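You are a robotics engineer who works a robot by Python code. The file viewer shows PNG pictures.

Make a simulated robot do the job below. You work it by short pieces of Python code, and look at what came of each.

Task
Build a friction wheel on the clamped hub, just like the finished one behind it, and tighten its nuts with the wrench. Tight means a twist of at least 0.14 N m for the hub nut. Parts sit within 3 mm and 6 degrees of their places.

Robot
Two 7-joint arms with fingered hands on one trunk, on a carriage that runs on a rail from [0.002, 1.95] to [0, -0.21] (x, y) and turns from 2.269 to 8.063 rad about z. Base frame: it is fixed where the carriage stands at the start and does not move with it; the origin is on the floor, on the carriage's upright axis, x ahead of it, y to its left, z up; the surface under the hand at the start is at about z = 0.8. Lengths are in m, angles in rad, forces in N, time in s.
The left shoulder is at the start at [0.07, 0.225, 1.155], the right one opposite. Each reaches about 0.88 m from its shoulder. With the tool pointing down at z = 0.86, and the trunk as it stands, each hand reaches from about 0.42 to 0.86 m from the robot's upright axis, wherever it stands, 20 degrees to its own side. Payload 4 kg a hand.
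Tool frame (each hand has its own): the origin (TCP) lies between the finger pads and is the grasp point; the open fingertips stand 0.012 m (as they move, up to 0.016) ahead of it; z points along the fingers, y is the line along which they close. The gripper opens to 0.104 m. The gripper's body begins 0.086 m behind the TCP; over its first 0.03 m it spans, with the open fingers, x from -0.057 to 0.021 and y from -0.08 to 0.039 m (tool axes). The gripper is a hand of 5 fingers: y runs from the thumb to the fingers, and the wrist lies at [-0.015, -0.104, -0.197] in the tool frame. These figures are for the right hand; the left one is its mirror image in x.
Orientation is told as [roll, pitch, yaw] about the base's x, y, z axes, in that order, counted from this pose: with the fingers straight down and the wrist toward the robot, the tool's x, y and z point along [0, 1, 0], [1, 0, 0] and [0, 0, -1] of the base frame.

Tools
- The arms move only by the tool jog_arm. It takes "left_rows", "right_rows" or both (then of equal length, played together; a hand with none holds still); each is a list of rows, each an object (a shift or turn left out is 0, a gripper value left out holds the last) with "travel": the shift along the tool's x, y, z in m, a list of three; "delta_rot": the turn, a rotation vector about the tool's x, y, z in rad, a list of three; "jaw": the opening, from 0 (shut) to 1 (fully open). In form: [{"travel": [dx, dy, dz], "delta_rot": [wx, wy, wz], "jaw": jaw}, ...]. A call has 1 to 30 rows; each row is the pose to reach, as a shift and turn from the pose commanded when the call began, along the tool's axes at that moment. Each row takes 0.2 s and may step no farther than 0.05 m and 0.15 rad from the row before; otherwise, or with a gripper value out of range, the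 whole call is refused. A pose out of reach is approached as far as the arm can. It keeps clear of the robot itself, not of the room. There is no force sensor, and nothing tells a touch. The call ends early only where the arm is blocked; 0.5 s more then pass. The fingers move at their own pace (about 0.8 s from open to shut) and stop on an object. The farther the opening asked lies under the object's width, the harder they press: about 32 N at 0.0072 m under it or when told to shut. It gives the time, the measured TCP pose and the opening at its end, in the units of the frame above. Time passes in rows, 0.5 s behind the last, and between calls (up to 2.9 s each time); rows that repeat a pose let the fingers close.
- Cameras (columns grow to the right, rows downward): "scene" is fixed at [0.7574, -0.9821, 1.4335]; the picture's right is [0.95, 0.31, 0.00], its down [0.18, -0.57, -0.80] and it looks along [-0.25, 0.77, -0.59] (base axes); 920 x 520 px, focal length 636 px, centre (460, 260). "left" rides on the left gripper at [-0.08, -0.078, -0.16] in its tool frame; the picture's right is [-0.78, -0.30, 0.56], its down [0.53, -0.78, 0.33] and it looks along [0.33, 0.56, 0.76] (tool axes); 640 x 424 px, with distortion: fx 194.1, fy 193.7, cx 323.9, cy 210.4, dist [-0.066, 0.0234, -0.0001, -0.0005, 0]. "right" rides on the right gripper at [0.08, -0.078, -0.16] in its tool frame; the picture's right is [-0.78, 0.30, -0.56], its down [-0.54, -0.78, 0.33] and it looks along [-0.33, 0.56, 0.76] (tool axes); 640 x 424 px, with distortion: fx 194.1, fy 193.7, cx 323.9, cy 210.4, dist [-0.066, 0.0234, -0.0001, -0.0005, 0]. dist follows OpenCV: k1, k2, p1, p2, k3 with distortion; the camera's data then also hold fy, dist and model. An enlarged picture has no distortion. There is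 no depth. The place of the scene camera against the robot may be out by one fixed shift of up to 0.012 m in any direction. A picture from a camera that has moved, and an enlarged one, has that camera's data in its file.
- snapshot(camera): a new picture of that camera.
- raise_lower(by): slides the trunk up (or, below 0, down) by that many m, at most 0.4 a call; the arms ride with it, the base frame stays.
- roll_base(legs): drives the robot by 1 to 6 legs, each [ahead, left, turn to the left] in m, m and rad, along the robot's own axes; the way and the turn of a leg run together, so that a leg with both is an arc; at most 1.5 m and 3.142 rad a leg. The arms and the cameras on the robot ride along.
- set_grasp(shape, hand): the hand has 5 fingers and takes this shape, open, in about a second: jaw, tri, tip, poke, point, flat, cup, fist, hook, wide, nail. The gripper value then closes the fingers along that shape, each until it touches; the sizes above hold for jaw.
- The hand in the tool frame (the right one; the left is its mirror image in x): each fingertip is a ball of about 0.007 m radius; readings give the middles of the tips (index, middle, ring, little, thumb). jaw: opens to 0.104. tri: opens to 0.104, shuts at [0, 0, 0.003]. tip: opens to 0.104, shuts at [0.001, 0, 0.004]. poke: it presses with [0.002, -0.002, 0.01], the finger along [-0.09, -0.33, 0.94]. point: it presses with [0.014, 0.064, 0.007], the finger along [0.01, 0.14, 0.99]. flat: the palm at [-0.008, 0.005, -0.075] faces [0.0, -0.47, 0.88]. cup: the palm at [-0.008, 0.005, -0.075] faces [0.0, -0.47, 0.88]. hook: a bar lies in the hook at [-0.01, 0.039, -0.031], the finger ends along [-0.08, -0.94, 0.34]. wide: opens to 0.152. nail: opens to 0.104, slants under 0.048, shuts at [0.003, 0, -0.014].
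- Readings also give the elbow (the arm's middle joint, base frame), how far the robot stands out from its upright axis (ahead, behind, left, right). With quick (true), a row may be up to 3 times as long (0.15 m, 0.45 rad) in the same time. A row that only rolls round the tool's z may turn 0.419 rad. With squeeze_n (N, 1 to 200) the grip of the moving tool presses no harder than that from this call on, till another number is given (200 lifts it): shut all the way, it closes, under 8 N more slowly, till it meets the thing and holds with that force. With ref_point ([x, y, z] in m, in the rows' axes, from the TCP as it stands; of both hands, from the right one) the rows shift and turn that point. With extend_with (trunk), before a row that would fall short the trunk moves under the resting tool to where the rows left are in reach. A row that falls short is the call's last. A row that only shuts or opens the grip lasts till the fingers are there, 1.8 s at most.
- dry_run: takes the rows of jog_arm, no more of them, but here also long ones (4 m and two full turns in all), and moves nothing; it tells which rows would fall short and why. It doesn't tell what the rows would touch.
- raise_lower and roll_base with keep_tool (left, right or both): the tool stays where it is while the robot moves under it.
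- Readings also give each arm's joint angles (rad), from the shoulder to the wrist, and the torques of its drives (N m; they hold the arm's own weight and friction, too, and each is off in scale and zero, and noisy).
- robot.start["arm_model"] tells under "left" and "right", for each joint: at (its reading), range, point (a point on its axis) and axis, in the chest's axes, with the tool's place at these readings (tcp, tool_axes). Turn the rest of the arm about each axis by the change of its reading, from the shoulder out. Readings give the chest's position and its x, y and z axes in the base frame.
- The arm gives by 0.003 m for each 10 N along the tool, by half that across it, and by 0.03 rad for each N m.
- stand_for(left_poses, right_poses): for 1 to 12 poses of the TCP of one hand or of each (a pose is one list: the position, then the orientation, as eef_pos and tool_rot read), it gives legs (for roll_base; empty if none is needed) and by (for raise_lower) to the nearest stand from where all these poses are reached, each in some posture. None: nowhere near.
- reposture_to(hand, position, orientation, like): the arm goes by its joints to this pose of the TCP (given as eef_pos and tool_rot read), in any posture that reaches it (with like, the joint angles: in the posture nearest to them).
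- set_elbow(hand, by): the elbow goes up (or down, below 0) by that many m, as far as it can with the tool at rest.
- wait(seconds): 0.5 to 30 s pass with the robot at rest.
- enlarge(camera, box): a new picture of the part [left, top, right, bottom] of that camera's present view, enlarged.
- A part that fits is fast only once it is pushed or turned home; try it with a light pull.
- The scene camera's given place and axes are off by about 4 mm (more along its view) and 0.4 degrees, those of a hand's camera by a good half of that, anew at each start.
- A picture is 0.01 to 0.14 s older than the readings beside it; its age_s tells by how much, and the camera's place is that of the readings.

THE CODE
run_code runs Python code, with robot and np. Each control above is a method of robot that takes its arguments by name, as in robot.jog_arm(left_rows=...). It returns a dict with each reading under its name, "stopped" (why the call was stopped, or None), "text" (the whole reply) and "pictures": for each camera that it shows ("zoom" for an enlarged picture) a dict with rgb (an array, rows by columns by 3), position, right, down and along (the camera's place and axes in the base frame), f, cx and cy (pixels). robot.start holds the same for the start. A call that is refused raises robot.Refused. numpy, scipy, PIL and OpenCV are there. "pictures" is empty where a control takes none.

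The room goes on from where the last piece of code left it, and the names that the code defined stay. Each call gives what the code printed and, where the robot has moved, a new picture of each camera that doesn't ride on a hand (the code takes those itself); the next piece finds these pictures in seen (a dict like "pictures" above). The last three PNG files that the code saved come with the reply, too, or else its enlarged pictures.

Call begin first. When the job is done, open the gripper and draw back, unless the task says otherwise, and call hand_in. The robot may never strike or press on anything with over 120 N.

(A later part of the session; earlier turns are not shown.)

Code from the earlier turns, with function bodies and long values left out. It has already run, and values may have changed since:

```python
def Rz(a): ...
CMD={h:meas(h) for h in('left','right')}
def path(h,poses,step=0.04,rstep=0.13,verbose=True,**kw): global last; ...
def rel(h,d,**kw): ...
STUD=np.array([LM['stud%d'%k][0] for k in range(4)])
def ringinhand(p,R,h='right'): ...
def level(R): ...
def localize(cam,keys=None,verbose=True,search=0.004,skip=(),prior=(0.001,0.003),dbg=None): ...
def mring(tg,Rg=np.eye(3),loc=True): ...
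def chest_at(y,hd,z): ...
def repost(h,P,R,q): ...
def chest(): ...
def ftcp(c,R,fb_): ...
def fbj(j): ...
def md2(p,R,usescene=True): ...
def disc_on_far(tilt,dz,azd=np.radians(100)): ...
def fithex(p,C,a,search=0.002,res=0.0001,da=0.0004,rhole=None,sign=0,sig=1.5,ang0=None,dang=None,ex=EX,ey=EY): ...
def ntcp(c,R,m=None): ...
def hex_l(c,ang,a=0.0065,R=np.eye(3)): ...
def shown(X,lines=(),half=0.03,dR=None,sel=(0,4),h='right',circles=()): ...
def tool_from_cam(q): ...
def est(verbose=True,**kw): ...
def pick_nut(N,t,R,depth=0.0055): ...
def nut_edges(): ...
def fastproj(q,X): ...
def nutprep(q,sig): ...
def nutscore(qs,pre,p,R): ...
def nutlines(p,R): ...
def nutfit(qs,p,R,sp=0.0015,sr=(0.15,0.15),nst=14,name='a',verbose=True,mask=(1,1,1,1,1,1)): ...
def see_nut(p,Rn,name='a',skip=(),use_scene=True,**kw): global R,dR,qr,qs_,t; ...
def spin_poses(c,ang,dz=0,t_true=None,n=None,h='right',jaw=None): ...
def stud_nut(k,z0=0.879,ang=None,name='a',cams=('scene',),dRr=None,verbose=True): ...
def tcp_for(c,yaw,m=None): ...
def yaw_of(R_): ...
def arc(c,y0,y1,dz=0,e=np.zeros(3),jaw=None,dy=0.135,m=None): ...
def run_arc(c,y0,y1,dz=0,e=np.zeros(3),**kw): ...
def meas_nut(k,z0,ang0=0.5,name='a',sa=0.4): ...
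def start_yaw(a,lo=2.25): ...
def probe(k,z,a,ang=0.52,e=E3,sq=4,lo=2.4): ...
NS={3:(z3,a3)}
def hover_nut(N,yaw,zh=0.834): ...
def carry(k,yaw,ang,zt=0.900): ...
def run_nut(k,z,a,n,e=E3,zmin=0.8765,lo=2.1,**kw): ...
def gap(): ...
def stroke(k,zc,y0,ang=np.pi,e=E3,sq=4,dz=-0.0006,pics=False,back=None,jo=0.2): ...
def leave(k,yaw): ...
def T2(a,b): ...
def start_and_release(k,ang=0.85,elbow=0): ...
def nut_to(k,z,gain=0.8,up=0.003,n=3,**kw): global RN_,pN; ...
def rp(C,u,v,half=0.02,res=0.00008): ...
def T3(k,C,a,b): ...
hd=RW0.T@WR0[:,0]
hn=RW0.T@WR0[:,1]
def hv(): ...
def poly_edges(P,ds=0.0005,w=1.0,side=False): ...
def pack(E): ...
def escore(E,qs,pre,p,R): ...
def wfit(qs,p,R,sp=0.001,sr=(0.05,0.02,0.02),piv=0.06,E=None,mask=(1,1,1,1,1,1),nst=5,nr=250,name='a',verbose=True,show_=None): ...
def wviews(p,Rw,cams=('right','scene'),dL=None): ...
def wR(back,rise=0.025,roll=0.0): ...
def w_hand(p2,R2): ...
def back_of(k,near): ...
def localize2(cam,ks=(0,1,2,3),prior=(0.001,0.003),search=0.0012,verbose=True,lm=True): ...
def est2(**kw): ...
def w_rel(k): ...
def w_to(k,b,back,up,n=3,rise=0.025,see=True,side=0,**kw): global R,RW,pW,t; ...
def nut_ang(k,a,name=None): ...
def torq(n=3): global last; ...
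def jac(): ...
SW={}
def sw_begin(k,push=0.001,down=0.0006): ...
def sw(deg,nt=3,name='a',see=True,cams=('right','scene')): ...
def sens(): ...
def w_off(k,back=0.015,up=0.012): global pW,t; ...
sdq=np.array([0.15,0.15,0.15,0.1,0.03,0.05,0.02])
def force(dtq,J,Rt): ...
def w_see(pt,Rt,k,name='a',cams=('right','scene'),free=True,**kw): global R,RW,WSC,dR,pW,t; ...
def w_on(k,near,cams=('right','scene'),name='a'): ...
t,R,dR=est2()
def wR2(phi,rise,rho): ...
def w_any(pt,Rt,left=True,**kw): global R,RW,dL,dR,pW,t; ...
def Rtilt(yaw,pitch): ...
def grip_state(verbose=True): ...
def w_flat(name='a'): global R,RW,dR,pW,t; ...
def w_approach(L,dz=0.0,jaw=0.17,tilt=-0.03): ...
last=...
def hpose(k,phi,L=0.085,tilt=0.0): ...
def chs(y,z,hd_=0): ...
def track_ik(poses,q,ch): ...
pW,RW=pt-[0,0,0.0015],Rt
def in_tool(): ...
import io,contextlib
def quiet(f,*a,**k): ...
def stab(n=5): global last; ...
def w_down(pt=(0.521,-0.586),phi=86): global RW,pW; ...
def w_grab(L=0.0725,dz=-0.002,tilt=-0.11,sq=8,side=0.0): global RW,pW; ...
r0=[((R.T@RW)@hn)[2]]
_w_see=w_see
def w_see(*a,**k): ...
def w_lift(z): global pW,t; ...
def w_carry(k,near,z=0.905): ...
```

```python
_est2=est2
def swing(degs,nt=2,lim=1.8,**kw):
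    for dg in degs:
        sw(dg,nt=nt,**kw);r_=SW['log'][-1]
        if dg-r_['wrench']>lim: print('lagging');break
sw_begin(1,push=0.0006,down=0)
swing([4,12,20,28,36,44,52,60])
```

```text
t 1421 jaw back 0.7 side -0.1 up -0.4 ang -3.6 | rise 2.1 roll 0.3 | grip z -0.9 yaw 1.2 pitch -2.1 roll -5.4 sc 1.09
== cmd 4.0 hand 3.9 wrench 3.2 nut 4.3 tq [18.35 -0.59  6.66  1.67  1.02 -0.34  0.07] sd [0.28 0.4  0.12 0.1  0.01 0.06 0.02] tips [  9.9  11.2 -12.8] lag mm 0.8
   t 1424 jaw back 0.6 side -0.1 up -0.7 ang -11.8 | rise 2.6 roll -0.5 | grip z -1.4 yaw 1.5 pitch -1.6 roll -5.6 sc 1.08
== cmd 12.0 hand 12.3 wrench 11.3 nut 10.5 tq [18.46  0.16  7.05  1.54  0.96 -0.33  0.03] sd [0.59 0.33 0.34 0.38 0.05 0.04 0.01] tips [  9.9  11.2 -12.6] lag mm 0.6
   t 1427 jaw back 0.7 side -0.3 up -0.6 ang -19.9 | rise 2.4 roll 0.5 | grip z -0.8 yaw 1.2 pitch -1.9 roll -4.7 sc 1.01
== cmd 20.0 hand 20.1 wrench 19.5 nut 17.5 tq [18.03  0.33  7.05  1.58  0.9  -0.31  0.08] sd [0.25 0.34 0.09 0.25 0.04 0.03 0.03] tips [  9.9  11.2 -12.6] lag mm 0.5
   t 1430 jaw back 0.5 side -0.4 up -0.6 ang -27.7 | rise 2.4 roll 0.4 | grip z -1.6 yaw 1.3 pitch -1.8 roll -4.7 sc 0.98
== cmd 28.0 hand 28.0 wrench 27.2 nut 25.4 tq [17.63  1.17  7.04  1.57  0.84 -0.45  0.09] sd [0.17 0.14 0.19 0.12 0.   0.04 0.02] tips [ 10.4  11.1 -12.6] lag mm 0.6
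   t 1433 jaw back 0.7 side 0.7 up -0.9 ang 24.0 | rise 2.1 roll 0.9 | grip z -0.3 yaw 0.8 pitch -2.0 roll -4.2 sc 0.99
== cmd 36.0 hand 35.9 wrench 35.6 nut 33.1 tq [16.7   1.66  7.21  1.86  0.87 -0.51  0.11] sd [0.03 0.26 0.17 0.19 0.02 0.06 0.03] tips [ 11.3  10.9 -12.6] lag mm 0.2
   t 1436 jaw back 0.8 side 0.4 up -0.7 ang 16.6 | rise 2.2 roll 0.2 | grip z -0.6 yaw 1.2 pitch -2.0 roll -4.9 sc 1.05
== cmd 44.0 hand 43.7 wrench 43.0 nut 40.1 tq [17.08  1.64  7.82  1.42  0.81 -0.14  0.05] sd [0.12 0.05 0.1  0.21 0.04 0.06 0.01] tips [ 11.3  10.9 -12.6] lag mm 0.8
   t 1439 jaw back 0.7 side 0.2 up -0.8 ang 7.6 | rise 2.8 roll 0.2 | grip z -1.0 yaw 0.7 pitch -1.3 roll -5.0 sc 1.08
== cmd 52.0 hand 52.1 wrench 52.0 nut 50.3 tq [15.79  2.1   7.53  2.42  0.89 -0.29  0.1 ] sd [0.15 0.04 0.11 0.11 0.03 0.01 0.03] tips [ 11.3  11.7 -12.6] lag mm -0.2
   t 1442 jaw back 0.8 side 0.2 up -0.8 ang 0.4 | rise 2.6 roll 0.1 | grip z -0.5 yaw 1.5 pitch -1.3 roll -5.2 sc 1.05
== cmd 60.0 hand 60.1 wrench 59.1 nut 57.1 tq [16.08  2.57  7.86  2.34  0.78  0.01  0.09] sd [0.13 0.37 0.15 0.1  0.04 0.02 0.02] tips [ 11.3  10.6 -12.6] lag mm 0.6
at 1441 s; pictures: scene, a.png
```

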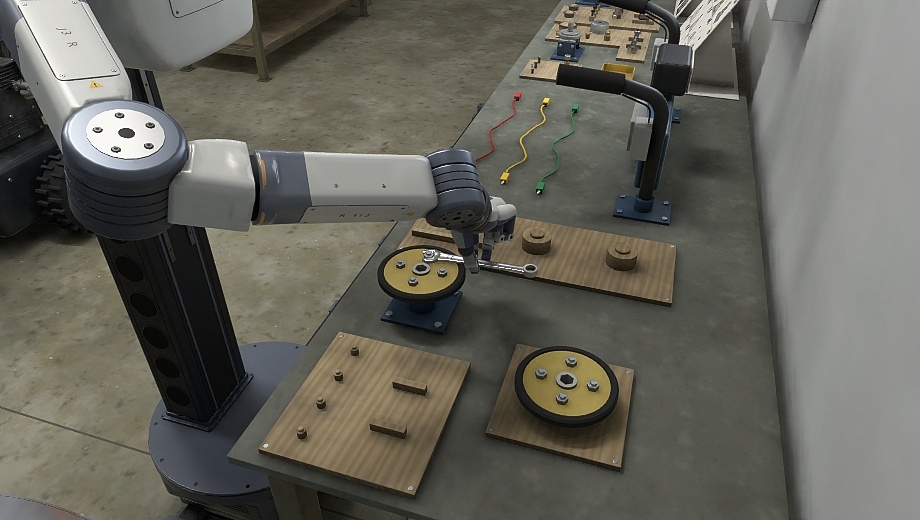

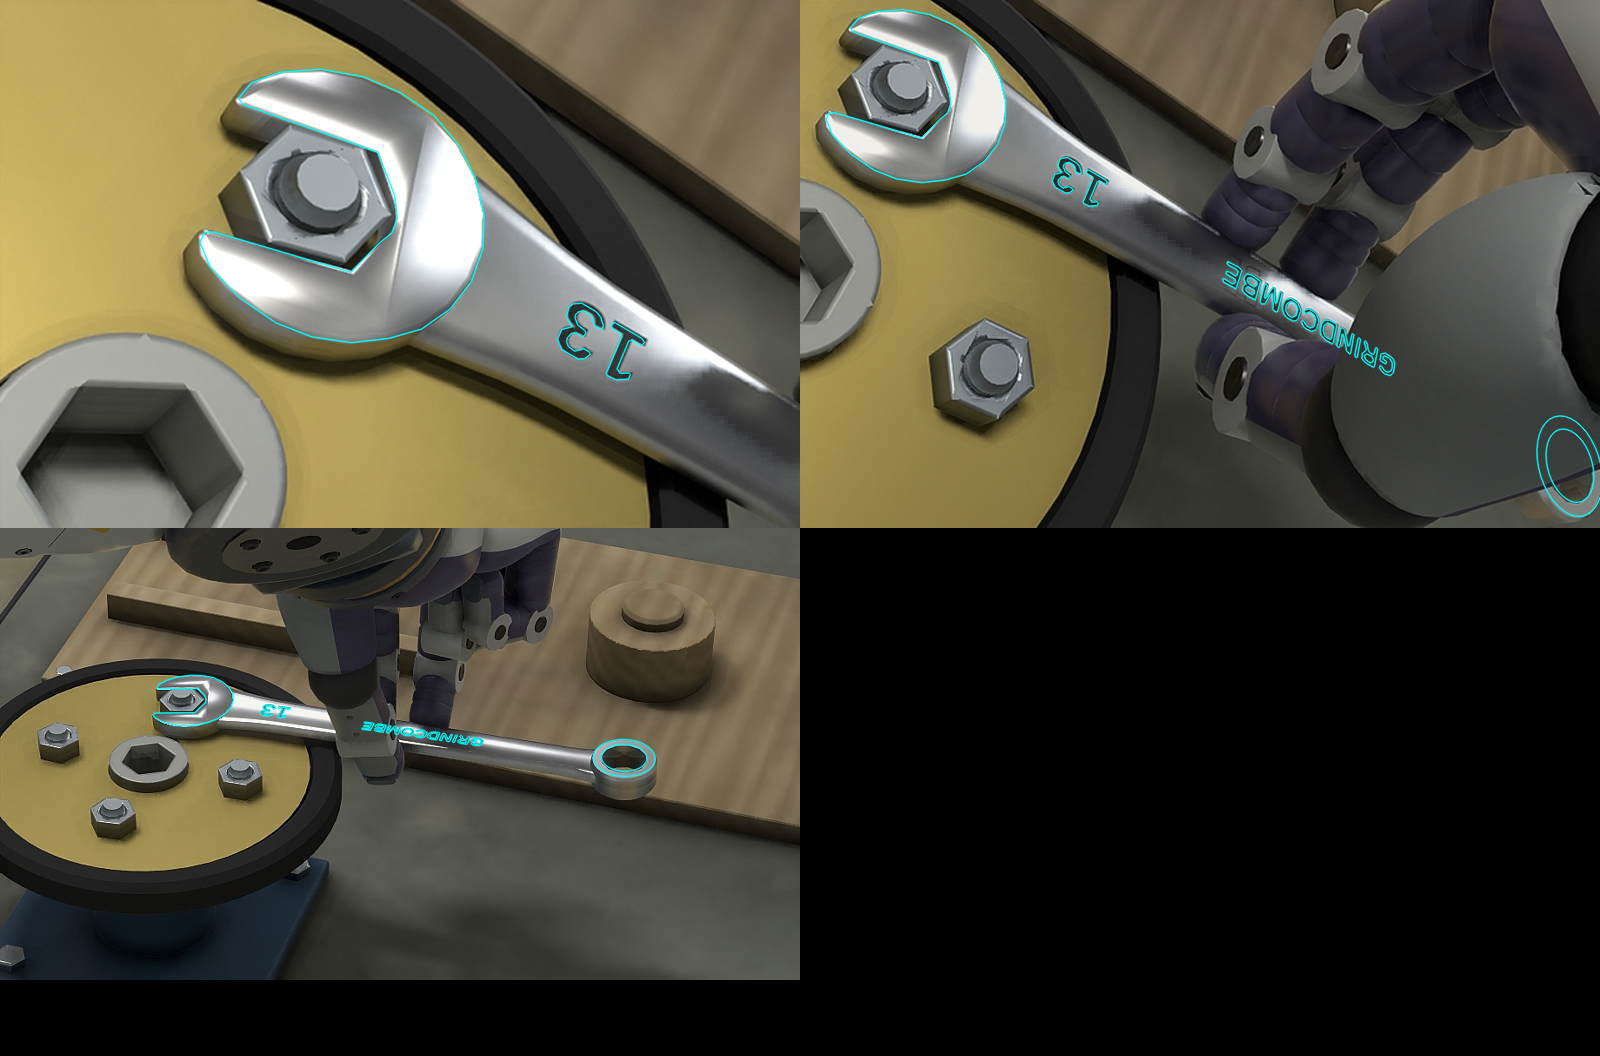

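```python
def twist_from(tqL,tq0,J,Rt,r):
    A=J[:3].T@Rt;Aw=A/sdq[:,None];F=np.linalg.lstsq(Aw,(tqL-tq0)/sdq,rcond=None)[0];C=np.linalg.inv(Aw.T@Aw)
    g=np.array([-r[1],r[0],0]);M=g@F
    print('force tool',np.round(F,2),'twist %.3f +- %.3f N m'%(M,np.sqrt(g@C@g)),'resid',np.round(tqL-tq0-A@F,2));return M
def finish_stroke(k,ref=True,nt=5):
    global t,pW,RW,R
    tqL=torq(nt).mean(0);J,_=jac();Rt=R.copy();r=R.T@(t-STUD[k]);print('loaded',np.round(tqL,2))
    dg=SW['deg'];keep=dict(SW);p_on,R_on=pW.copy(),RW.copy();t_on=t.copy()
    w_off(k);print('nut now %.1f, turned %.1f'%(np.degrees(NS[k][1]),np.degrees((keep['an0']-NS[k][1]-(keep['an0']-keep['an'])+np.pi/6)%(np.pi/3)-np.pi/6+keep['an0']-keep['an'])))
    if not ref: return
    SW['t']=SW['t']+[0,0,0.016];c=STUD[k];D=Rz(-np.radians(dg-8))
    path('right',[(c+D@(SW['t']-c)+SW['e'],D@SW['R'],None,4)],verbose=False);SW['deg']=dg-8
    quiet(sw,dg,nt=nt,see=False);tq0=SW['log'].pop()['tq'];print('free  ',np.round(tq0,2))
    w_see(p_on+[0,0,0.016],R_on,k,name=None)
    return twist_from(tqL,tq0,J,Rt,r)
M=finish_stroke(1)
```

```text
loaded [15.88  2.15  7.91  2.13  0.79 -0.01  0.09]
   t 1446 jaw back 12.8 side -2.3 up 8.6 ang -1.2 | rise 3.4 roll -0.0 | grip z -0.3 yaw 2.9 pitch -0.6 roll -5.1 sc 1.24
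nut [ 0.4884 -0.2792  0.875 ] n [0. 0. 1.] tilt 0.0 ang 49.3 score 0.32
nut now 49.3, turned 55.8
free   [16.31  2.12  8.72  1.9   0.75  0.44  0.03]
   t 1452 jaw back -2.5 side -3.4 up 13.2 ang -1.3 | rise 3.5 roll -2.4 | grip z -0.5 yaw 4.1 pitch -0.6 roll -7.3 sc 1.23
force tool [ 1.74 -0.73 -0.17] twist 0.045 +- 0.014 N m resid [ 0.3  -0.21 -0.22  0.01 -0.03 -0.04  0.  ]
at 1452 s; pictures: scene, a.png, b.png
```

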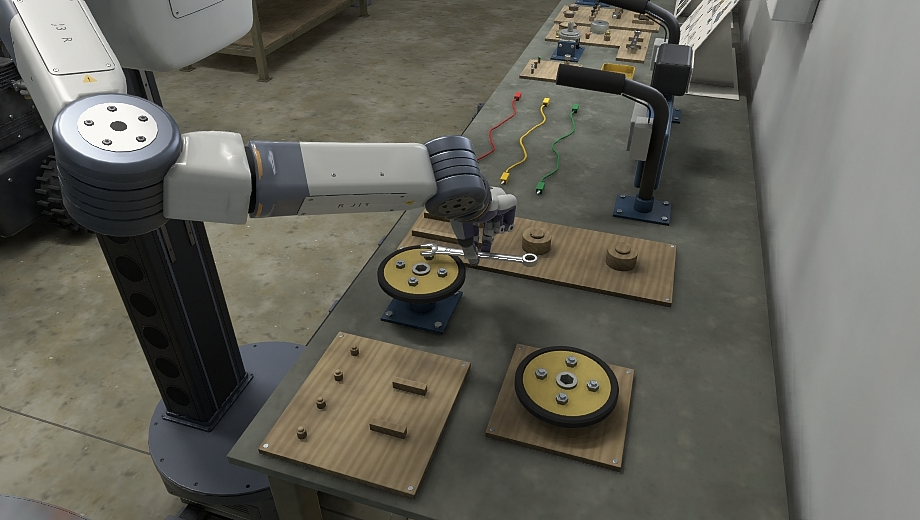

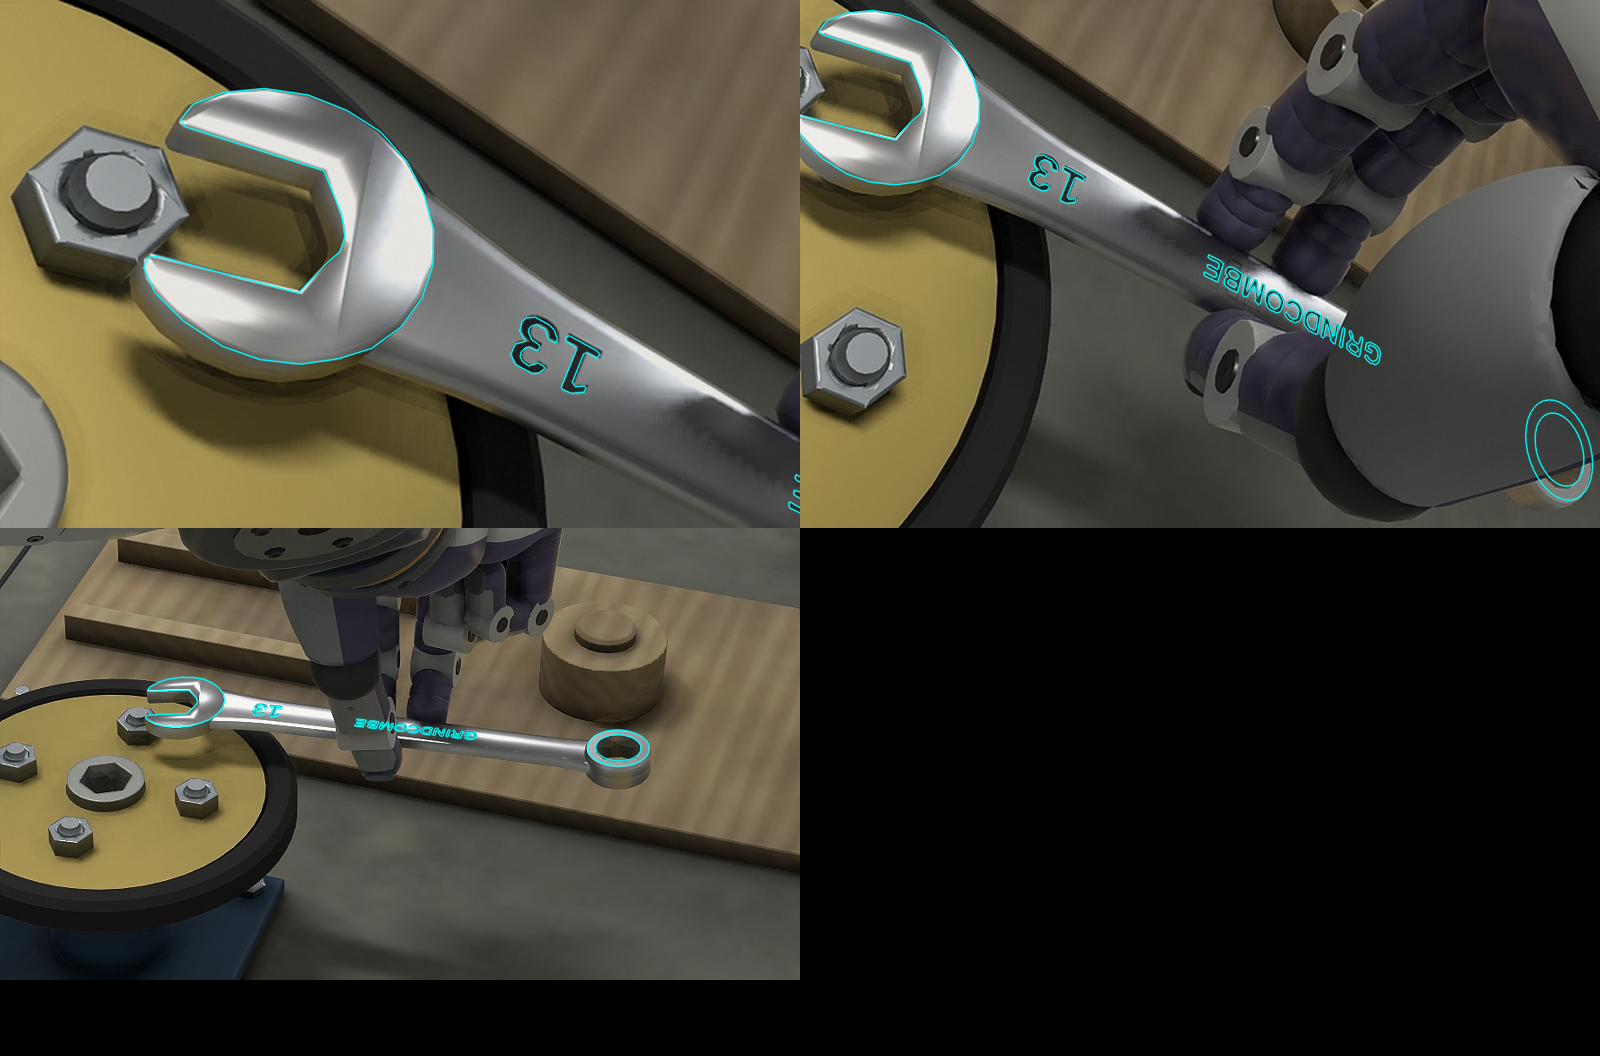

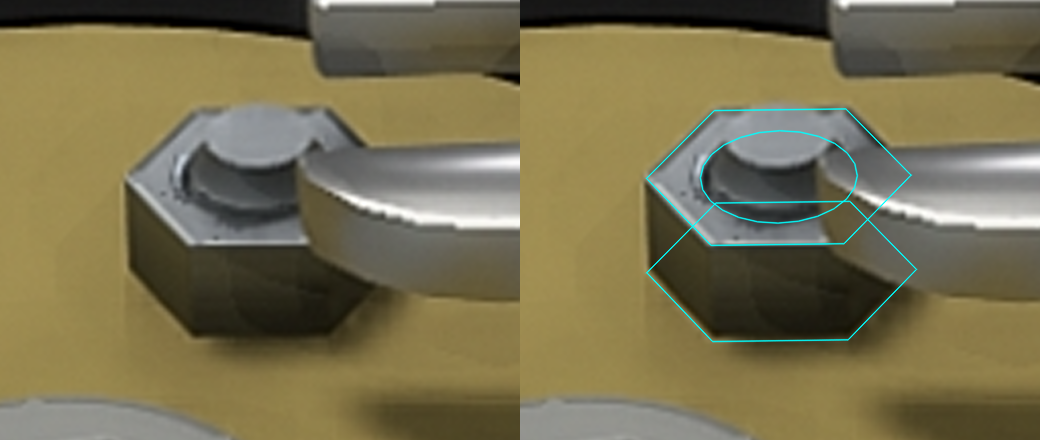

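```python
import inspect
print(w_on(1,75))
```

```text
insert at 79.3
right t 1455.3 p [ 0.5221 -0.1937  0.8943] rpy [-0.031 -0.137  2.634] open 0.0119 err mm [ 1.   0.5 -0.7] er [-0.001  0.007 -0.003] q [1.175, 0.103, -1.456, 0.757, 1.967, -1.642, -2.03] 
   t 1455 jaw back 17.4 side 0.7 up 17.5 ang -0.5 | rise 0.5 roll 1.6 | grip z -0.8 yaw 3.4 pitch -1.6 roll -6.0 sc 1.08
right t 1456.5 p [ 0.5209 -0.1967  0.8793] rpy [-0.048 -0.108  2.647] open 0.012 err mm [ 0.4  0.5 -0.5] er [-0.002  0.005 -0.001] q [1.154, 0.115, -1.461, 0.778, 1.937, -1.606, -2.053] 
   t 1456 jaw back 13.9 side -0.1 up 1.9 ang 0.2 | rise 1.1 roll -1.2 | grip z -0.8 yaw 3.6 pitch -1.9 roll -7.2 sc 1.16
right t 1458.1 p [ 0.5184 -0.2112  0.8802] rpy [-0.054 -0.124  2.649] open 0.0104 err mm [ 0.2 -0.9  1.4] er [-0.004 -0.     0.003] q [1.161, 0.157, -1.489, 0.81, 1.981, -1.6, -2.068] 
   t 1458 jaw back 0.9 side 0.1 up -0.3 ang -0.6 | rise 1.9 roll 0.8 | grip z 0.4 yaw 2.7 pitch -1.7 roll -6.2 sc 1.03
True
at 1458 s; pictures: scene, a.png
```

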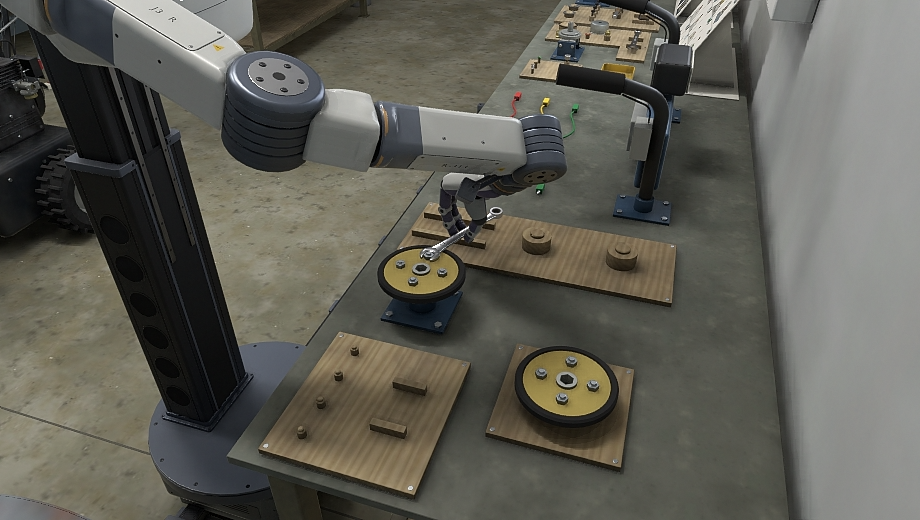

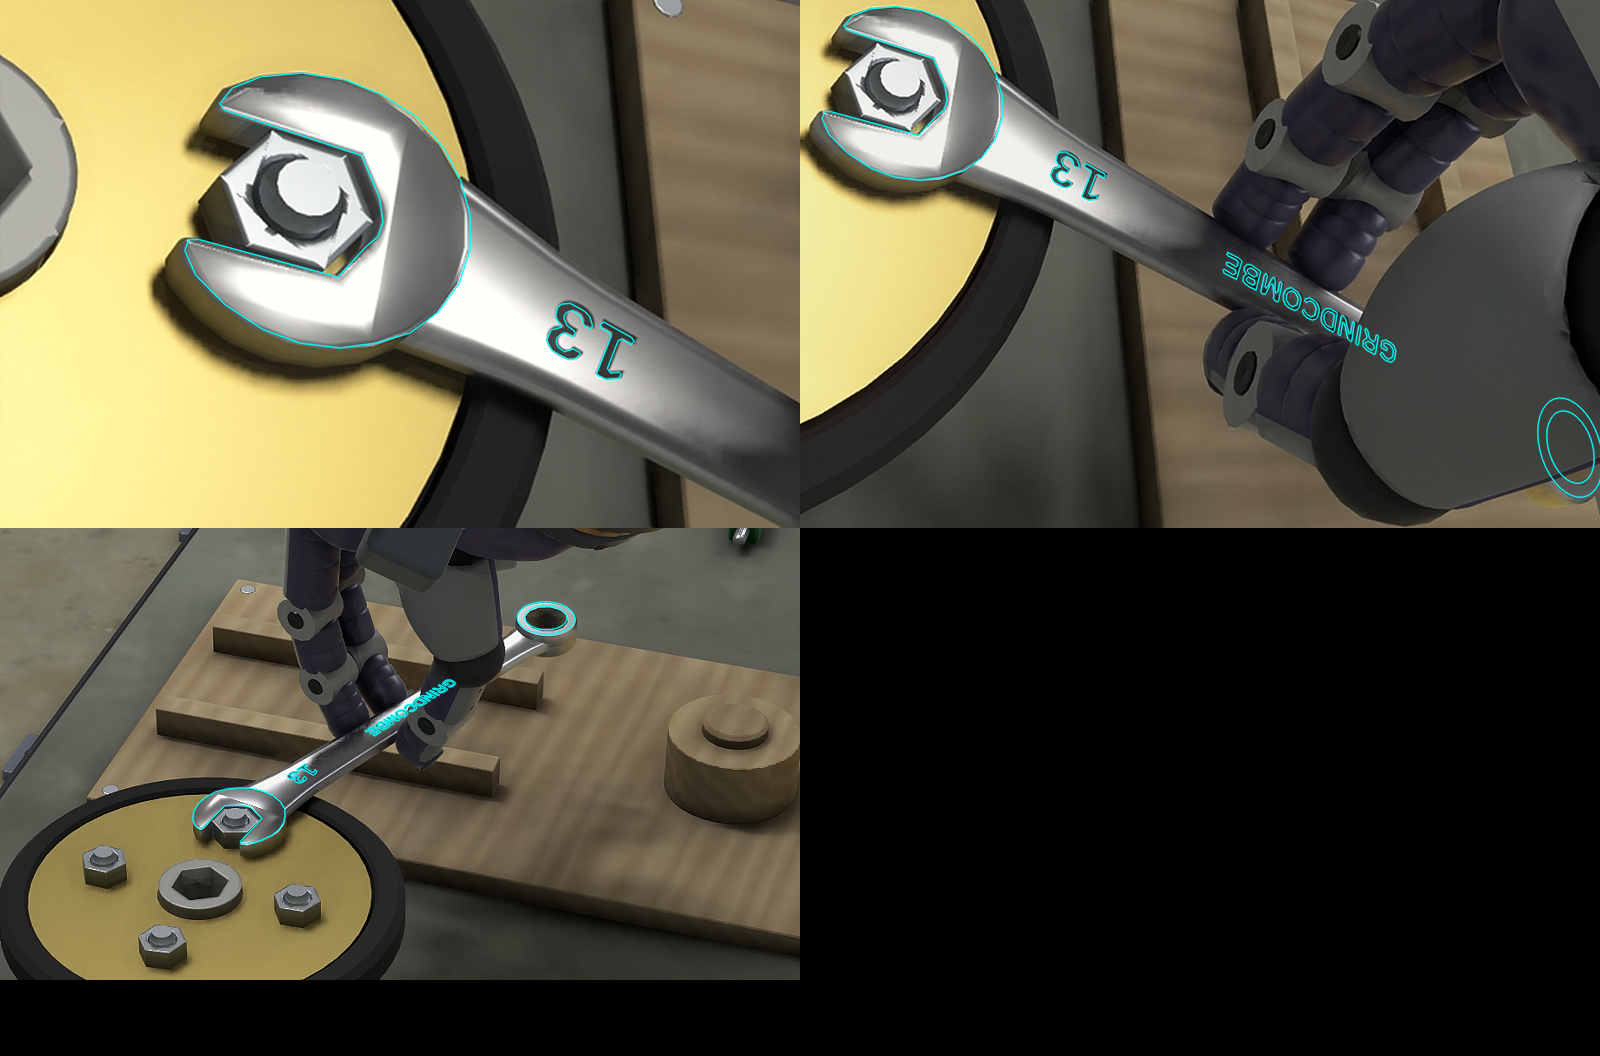

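```python
sw_begin(1,push=0.0006,down=0); swing([4,12,20,28,36,44,52,60,66])
```

```text
t 1460 jaw back 0.7 side -0.0 up -0.2 ang -3.7 | rise 1.8 roll 0.1 | grip z 0.1 yaw 3.5 pitch -2.0 roll -7.2 sc 1.07
== cmd 4.0 hand 3.9 wrench 3.1 nut 2.6 tq [18.99  0.18  6.47  0.96  0.73 -0.41  0.01] sd [0.03 0.08 0.14 0.21 0.03 0.08 0.02] tips [ 10.7  10.6 -13.4] lag mm 0.8
   t 1463 jaw back 0.4 side -0.2 up 0.2 ang -10.5 | rise 1.8 roll -1.5 | grip z -0.5 yaw 4.6 pitch -2.1 roll -8.4 sc 1.14
== cmd 12.0 hand 11.8 wrench 9.9 nut 9.1 tq [18.52  1.53  6.48  0.9   0.52 -0.41  0.04] sd [0.13 0.14 0.09 0.21 0.04 0.1  0.03] tips [ 11.   11.8 -13.2] lag mm 1.8
lagging
at 1463 s; pictures: scene, a.png
```

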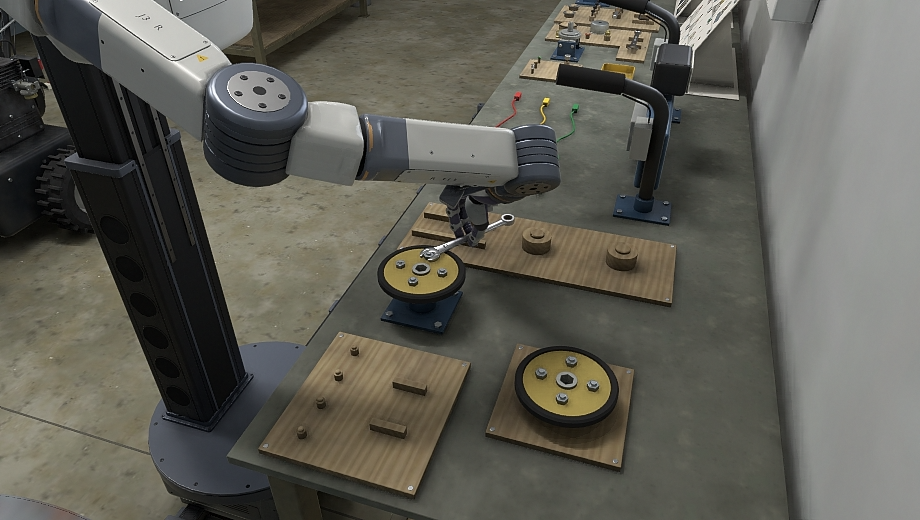

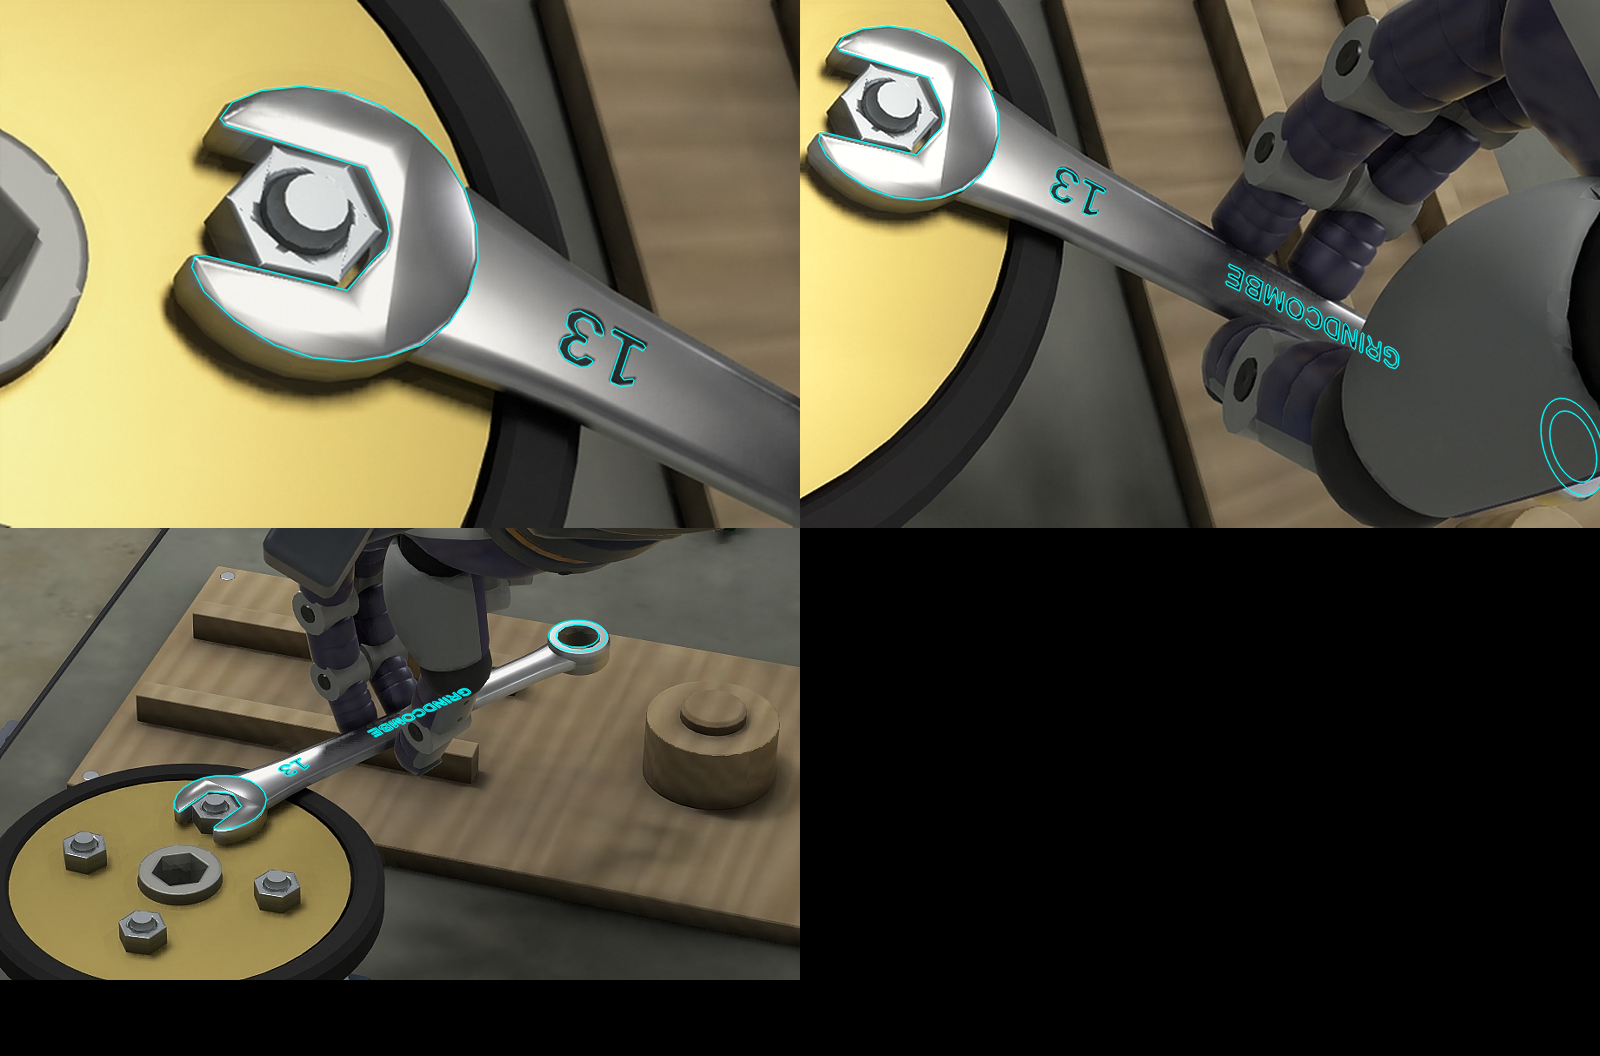

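```python
print(np.round(sens()[0],3))
swing([15,18,21],nt=3,lim=4.5)
```

```text
[ 0.248  0.525 -0.014 -0.323 -0.189  0.06  -0.012]
   t 1466 jaw back 0.7 side -0.2 up -0.3 ang -13.8 | rise 2.1 roll -0.4 | grip z 0.1 yaw 4.7 pitch -2.0 roll -7.3 sc 1.09
== cmd 15.0 hand 15.1 wrench 13.2 nut 11.9 tq [18.22  1.86  6.17  0.73  0.48 -0.65  0.11] sd [0.29 0.11 0.15 0.12 0.05 0.02 0.01] tips [ 11.   11.8 -13.2] lag mm 1.4
   t 1468 jaw back 1.1 side -0.0 up -0.6 ang -17.5 | rise 1.8 roll 0.5 | grip z 0.6 yaw 4.0 pitch -2.1 roll -6.4 sc 1.05
== cmd 18.0 hand 18.2 wrench 16.9 nut 15.4 tq [18.29  2.07  6.48  0.94  0.51 -0.63  0.12] sd [0.2  0.31 0.12 0.23 0.04 0.02 0.02] tips [ 11.3  11.7 -13.1] lag mm 0.8
   t 1471 jaw back 0.6 side -0.2 up -0.3 ang -20.2 | rise 1.4 roll 0.3 | grip z -0.1 yaw 4.2 pitch -2.5 roll -6.6 sc 1.04
== cmd 21.0 hand 21.1 wrench 19.6 nut 18.2 tq [18.5   1.62  6.84  1.07  0.6  -0.21  0.06] sd [0.34 0.18 0.04 0.14 0.05 0.02 0.03] tips [ 11.2  11.6 -12.7] lag mm 1.3
at 1471 s; pictures: scene, a.png
```

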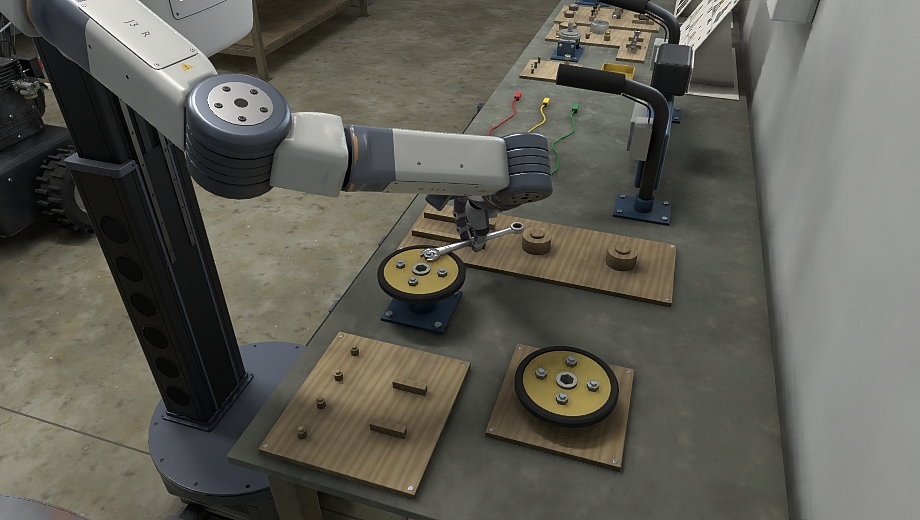

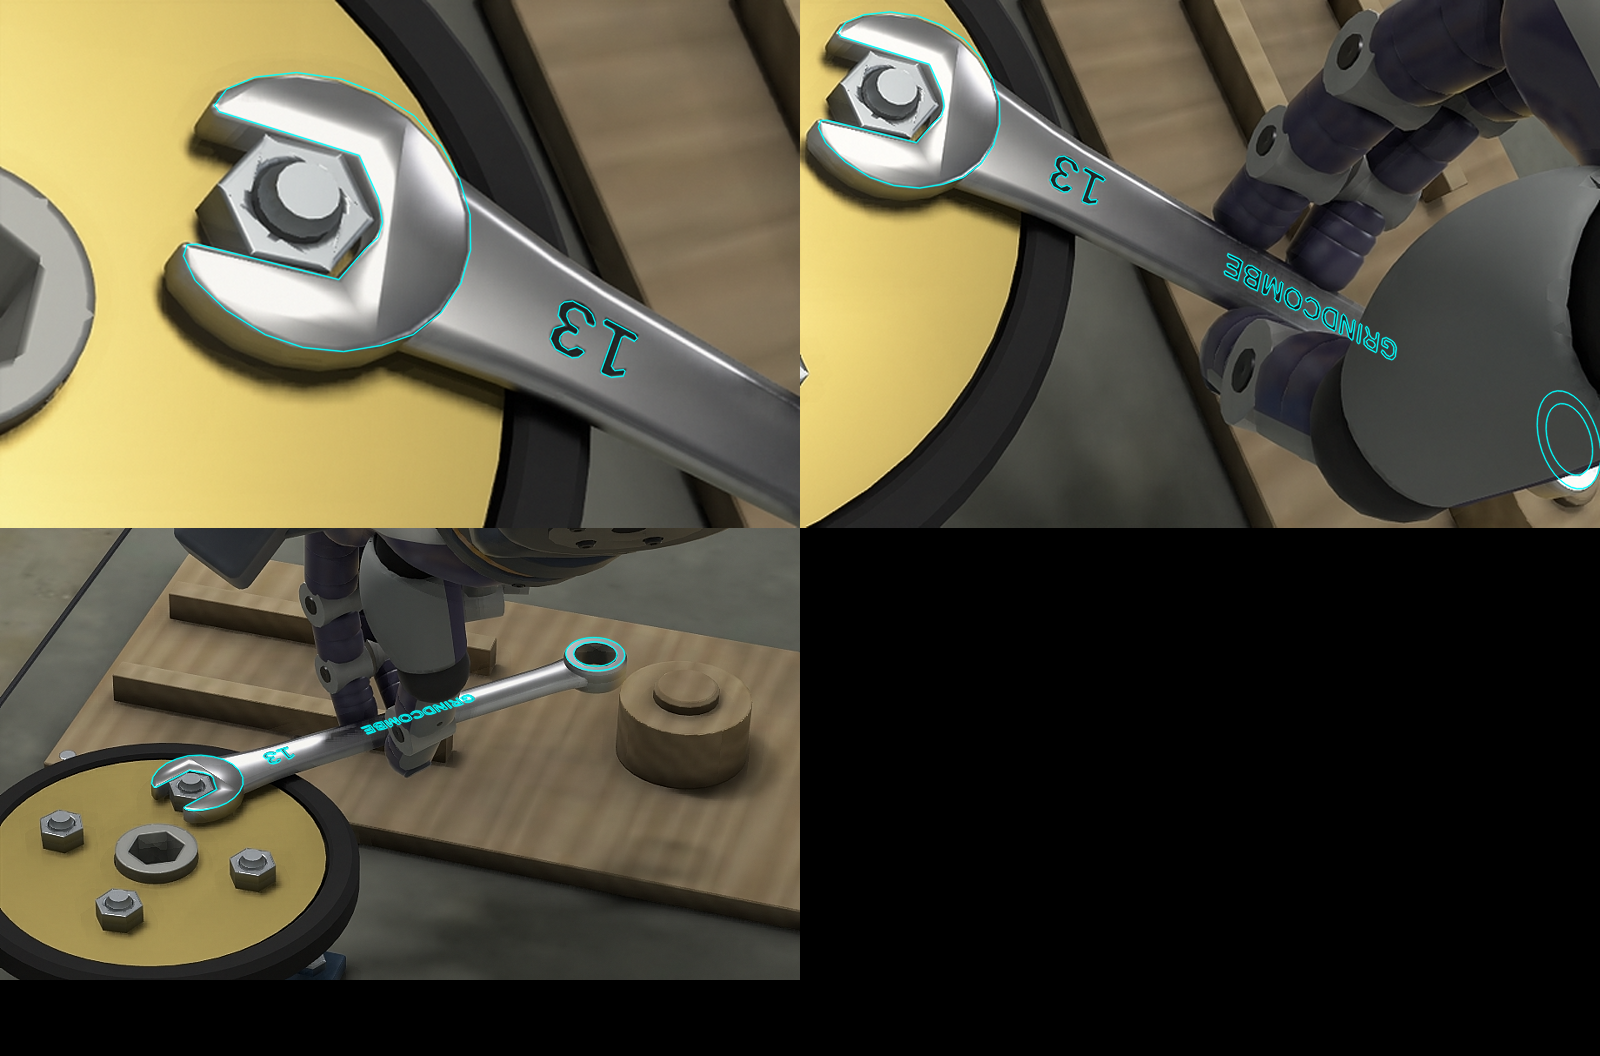

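```python
swing([28,36,44,52,60,66],nt=2,lim=3.5)
```

```text
t 1474 jaw back 0.7 side -0.3 up -0.4 ang -26.9 | rise 2.1 roll 0.2 | grip z 0.3 yaw 4.6 pitch -1.6 roll -6.6 sc 1.01
== cmd 28.0 hand 28.2 wrench 26.3 nut 24.7 tq [18.24  2.19  7.14  1.01  0.58 -0.25  0.04] sd [0.24 0.11 0.22 0.07 0.01 0.07 0.02] tips [ 11.2  12.5 -12.7] lag mm 1.6
   t 1477 jaw back 0.7 side 0.6 up -0.6 ang 25.1 | rise 2.2 roll 0.5 | grip z 0.2 yaw 4.6 pitch -1.9 roll -6.5 sc 1.06
== cmd 36.0 hand 36.1 wrench 34.3 nut 32.7 tq [17.69  2.99  7.23  1.03  0.52 -0.35  0.11] sd [0.09 0.14 0.14 0.11 0.03 0.05 0.03] tips [ 11.2  12.5 -12.7] lag mm 1.8
   t 1480 jaw back 0.7 side 0.4 up -0.5 ang 17.8 | rise 1.9 roll 0.6 | grip z 0.4 yaw 5.0 pitch -2.1 roll -6.3 sc 1.07
== cmd 44.0 hand 43.9 wrench 41.6 nut 38.8 tq [16.91  3.43  7.29  1.26  0.49 -0.31  0.08] sd [0.22 0.14 0.2  0.14 0.04 0.05 0.02] tips [ 11.2  12.5 -12.7] lag mm 2.5
   t 1482 jaw back 0.7 side 0.3 up -0.5 ang 9.4 | rise 2.0 roll 0.7 | grip z 0.2 yaw 4.7 pitch -1.9 roll -6.3 sc 1.08
== cmd 52.0 hand 51.9 wrench 50.0 nut 46.9 tq [16.73  3.86  7.63  0.98  0.5  -0.2   0.05] sd [0.36 0.1  0.08 0.27 0.07 0.03 0.02] tips [ 11.6  12.5 -12.7] lag mm 2.0
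   t 1485 jaw back 0.7 side 0.1 up -0.4 ang 1.7 | rise 2.2 roll -0.2 | grip z 0.1 yaw 5.1 pitch -1.4 roll -7.5 sc 1.11
== cmd 60.0 hand 60.1 wrench 57.7 nut 55.0 tq [16.31  4.48  7.69  1.35  0.45 -0.14  0.05] sd [0.2  0.17 0.18 0.27 0.07 0.04 0.01] tips [ 10.4  12.5 -12.7] lag mm 2.3
   t 1488 jaw back 0.6 side -0.1 up -0.4 ang -4.7 | rise 1.6 roll -0.1 | grip z 0.1 yaw 4.7 pitch -2.1 roll -7.2 sc 1.04
== cmd 66.0 hand 66.2 wrench 64.1 nut 61.8 tq [15.35  4.12  7.92  1.34  0.54 -0.15  0.08] sd [0.19 0.39 0.05 0.1  0.03 0.03 0.01] tips [ 10.4  12.5 -12.7] lag mm 1.7
at 1488 s; pictures: scene, a.png
```

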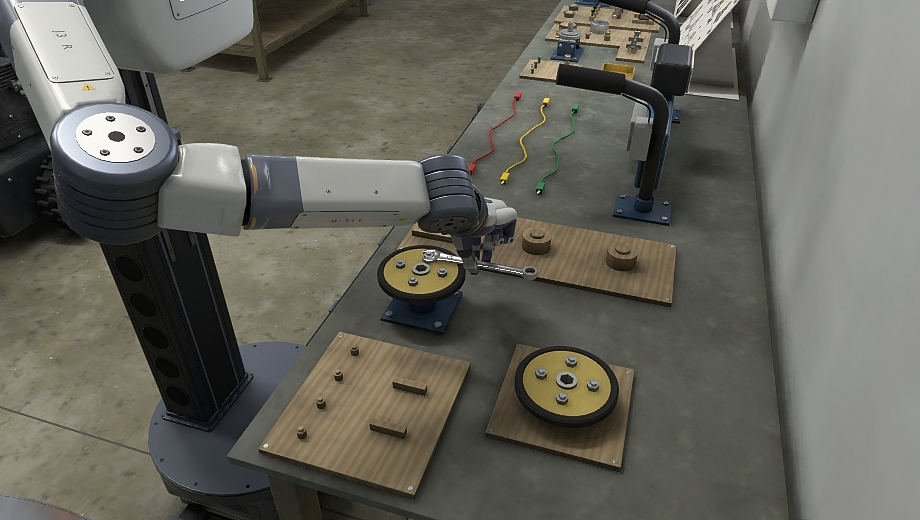

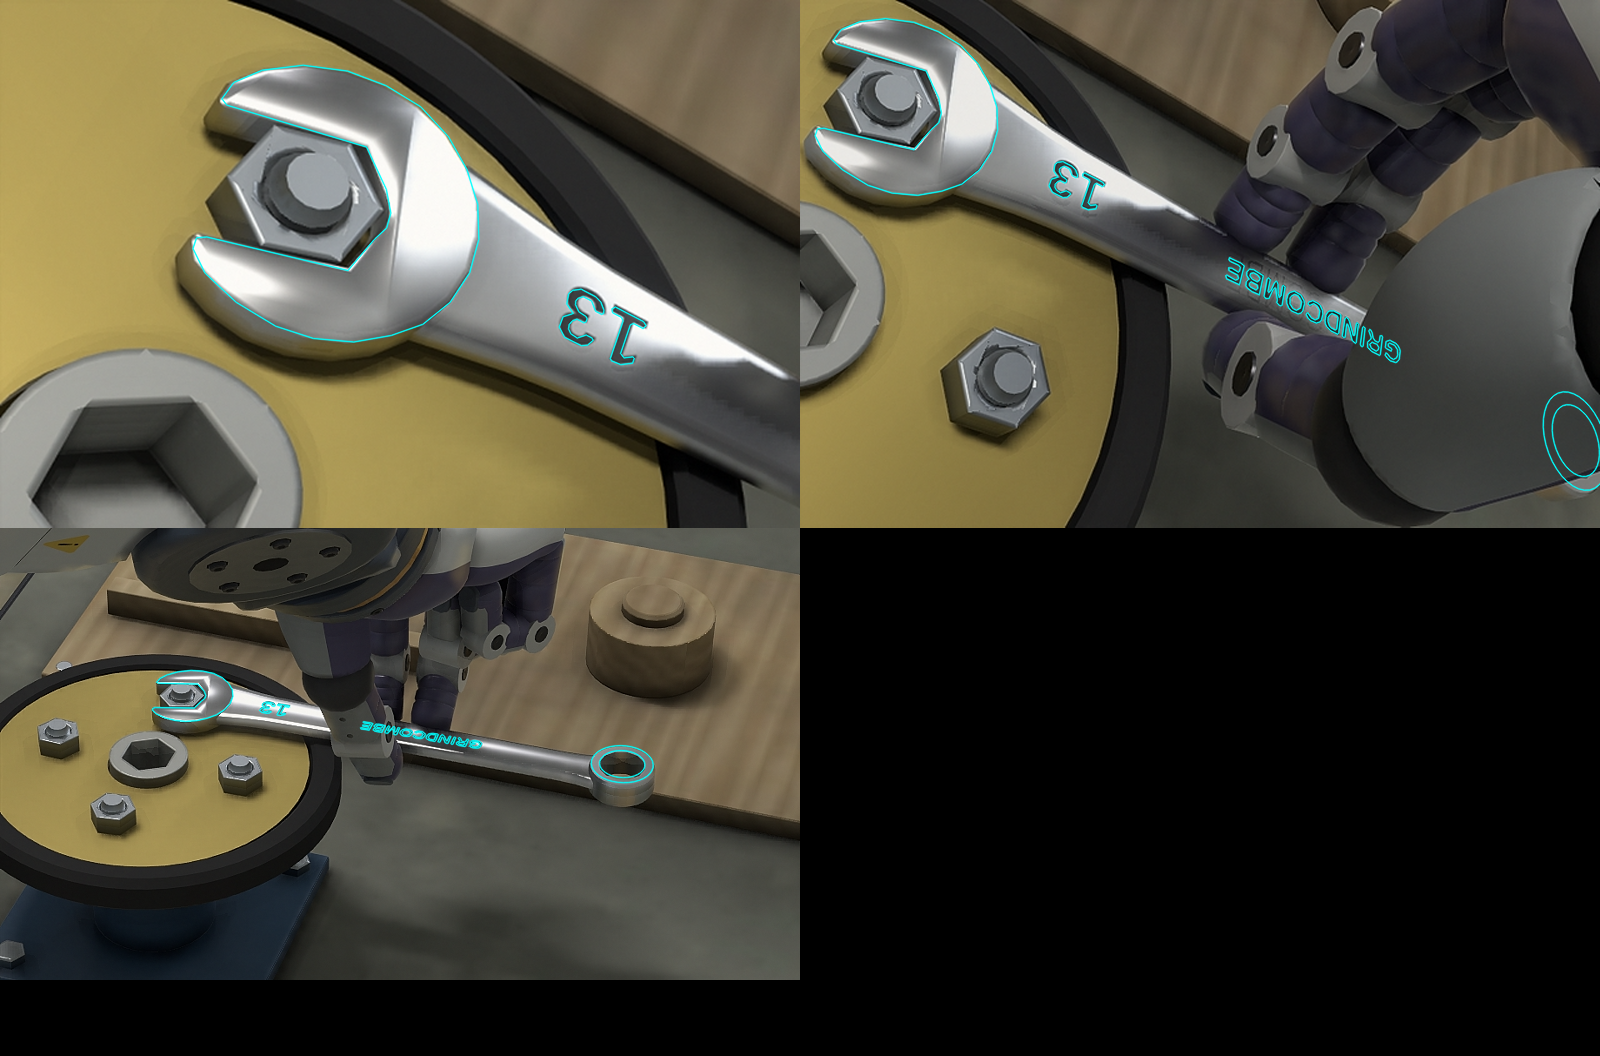

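```python
finish_stroke(1); print(NS)
```

```text
loaded [15.51  3.6   7.74  1.48  0.6  -0.13  0.08]
   t 1493 jaw back 12.3 side 2.9 up 17.3 ang -13.8 | rise -6.8 roll -23.3 | grip z 3.6 yaw -6.1 pitch -8.7 roll -30.0 sc 0.36
nut [ 0.4884 -0.2792  0.8749] n [0. 0. 1.] tilt 0.0 ang 47.6 score 0.41
nut now 47.6, turned 61.7
free   [15.92  2.02  8.36  2.03  0.66  0.44  0.02]
   t 1500 jaw back -0.5 side 1.5 up 14.1 ang -8.6 | rise -0.8 roll 5.0 | grip z 3.7 yaw -1.3 pitch -3.7 roll -2.3 sc 0.37
force tool [ 1.77 -3.03 -1.46] twist 0.209 +- 0.014 N m resid [-0.02 -0.   -0.09 -0.26  0.05  0.02  0.02]
{3: (np.float64(0.8751894038229076), np.float64(0.6446485408704005)), 1: (np.float64(0.8748951818609506), np.float64(0.8300375506703392)), 2: (np.float64(0.8751944067037936), np.float64(0.5849908327261992)), 0: (np.float64(0.8752095563917247), np.float64(0.5282374918367433))}
at 1500 s; pictures: scene, a.png, b.png
```

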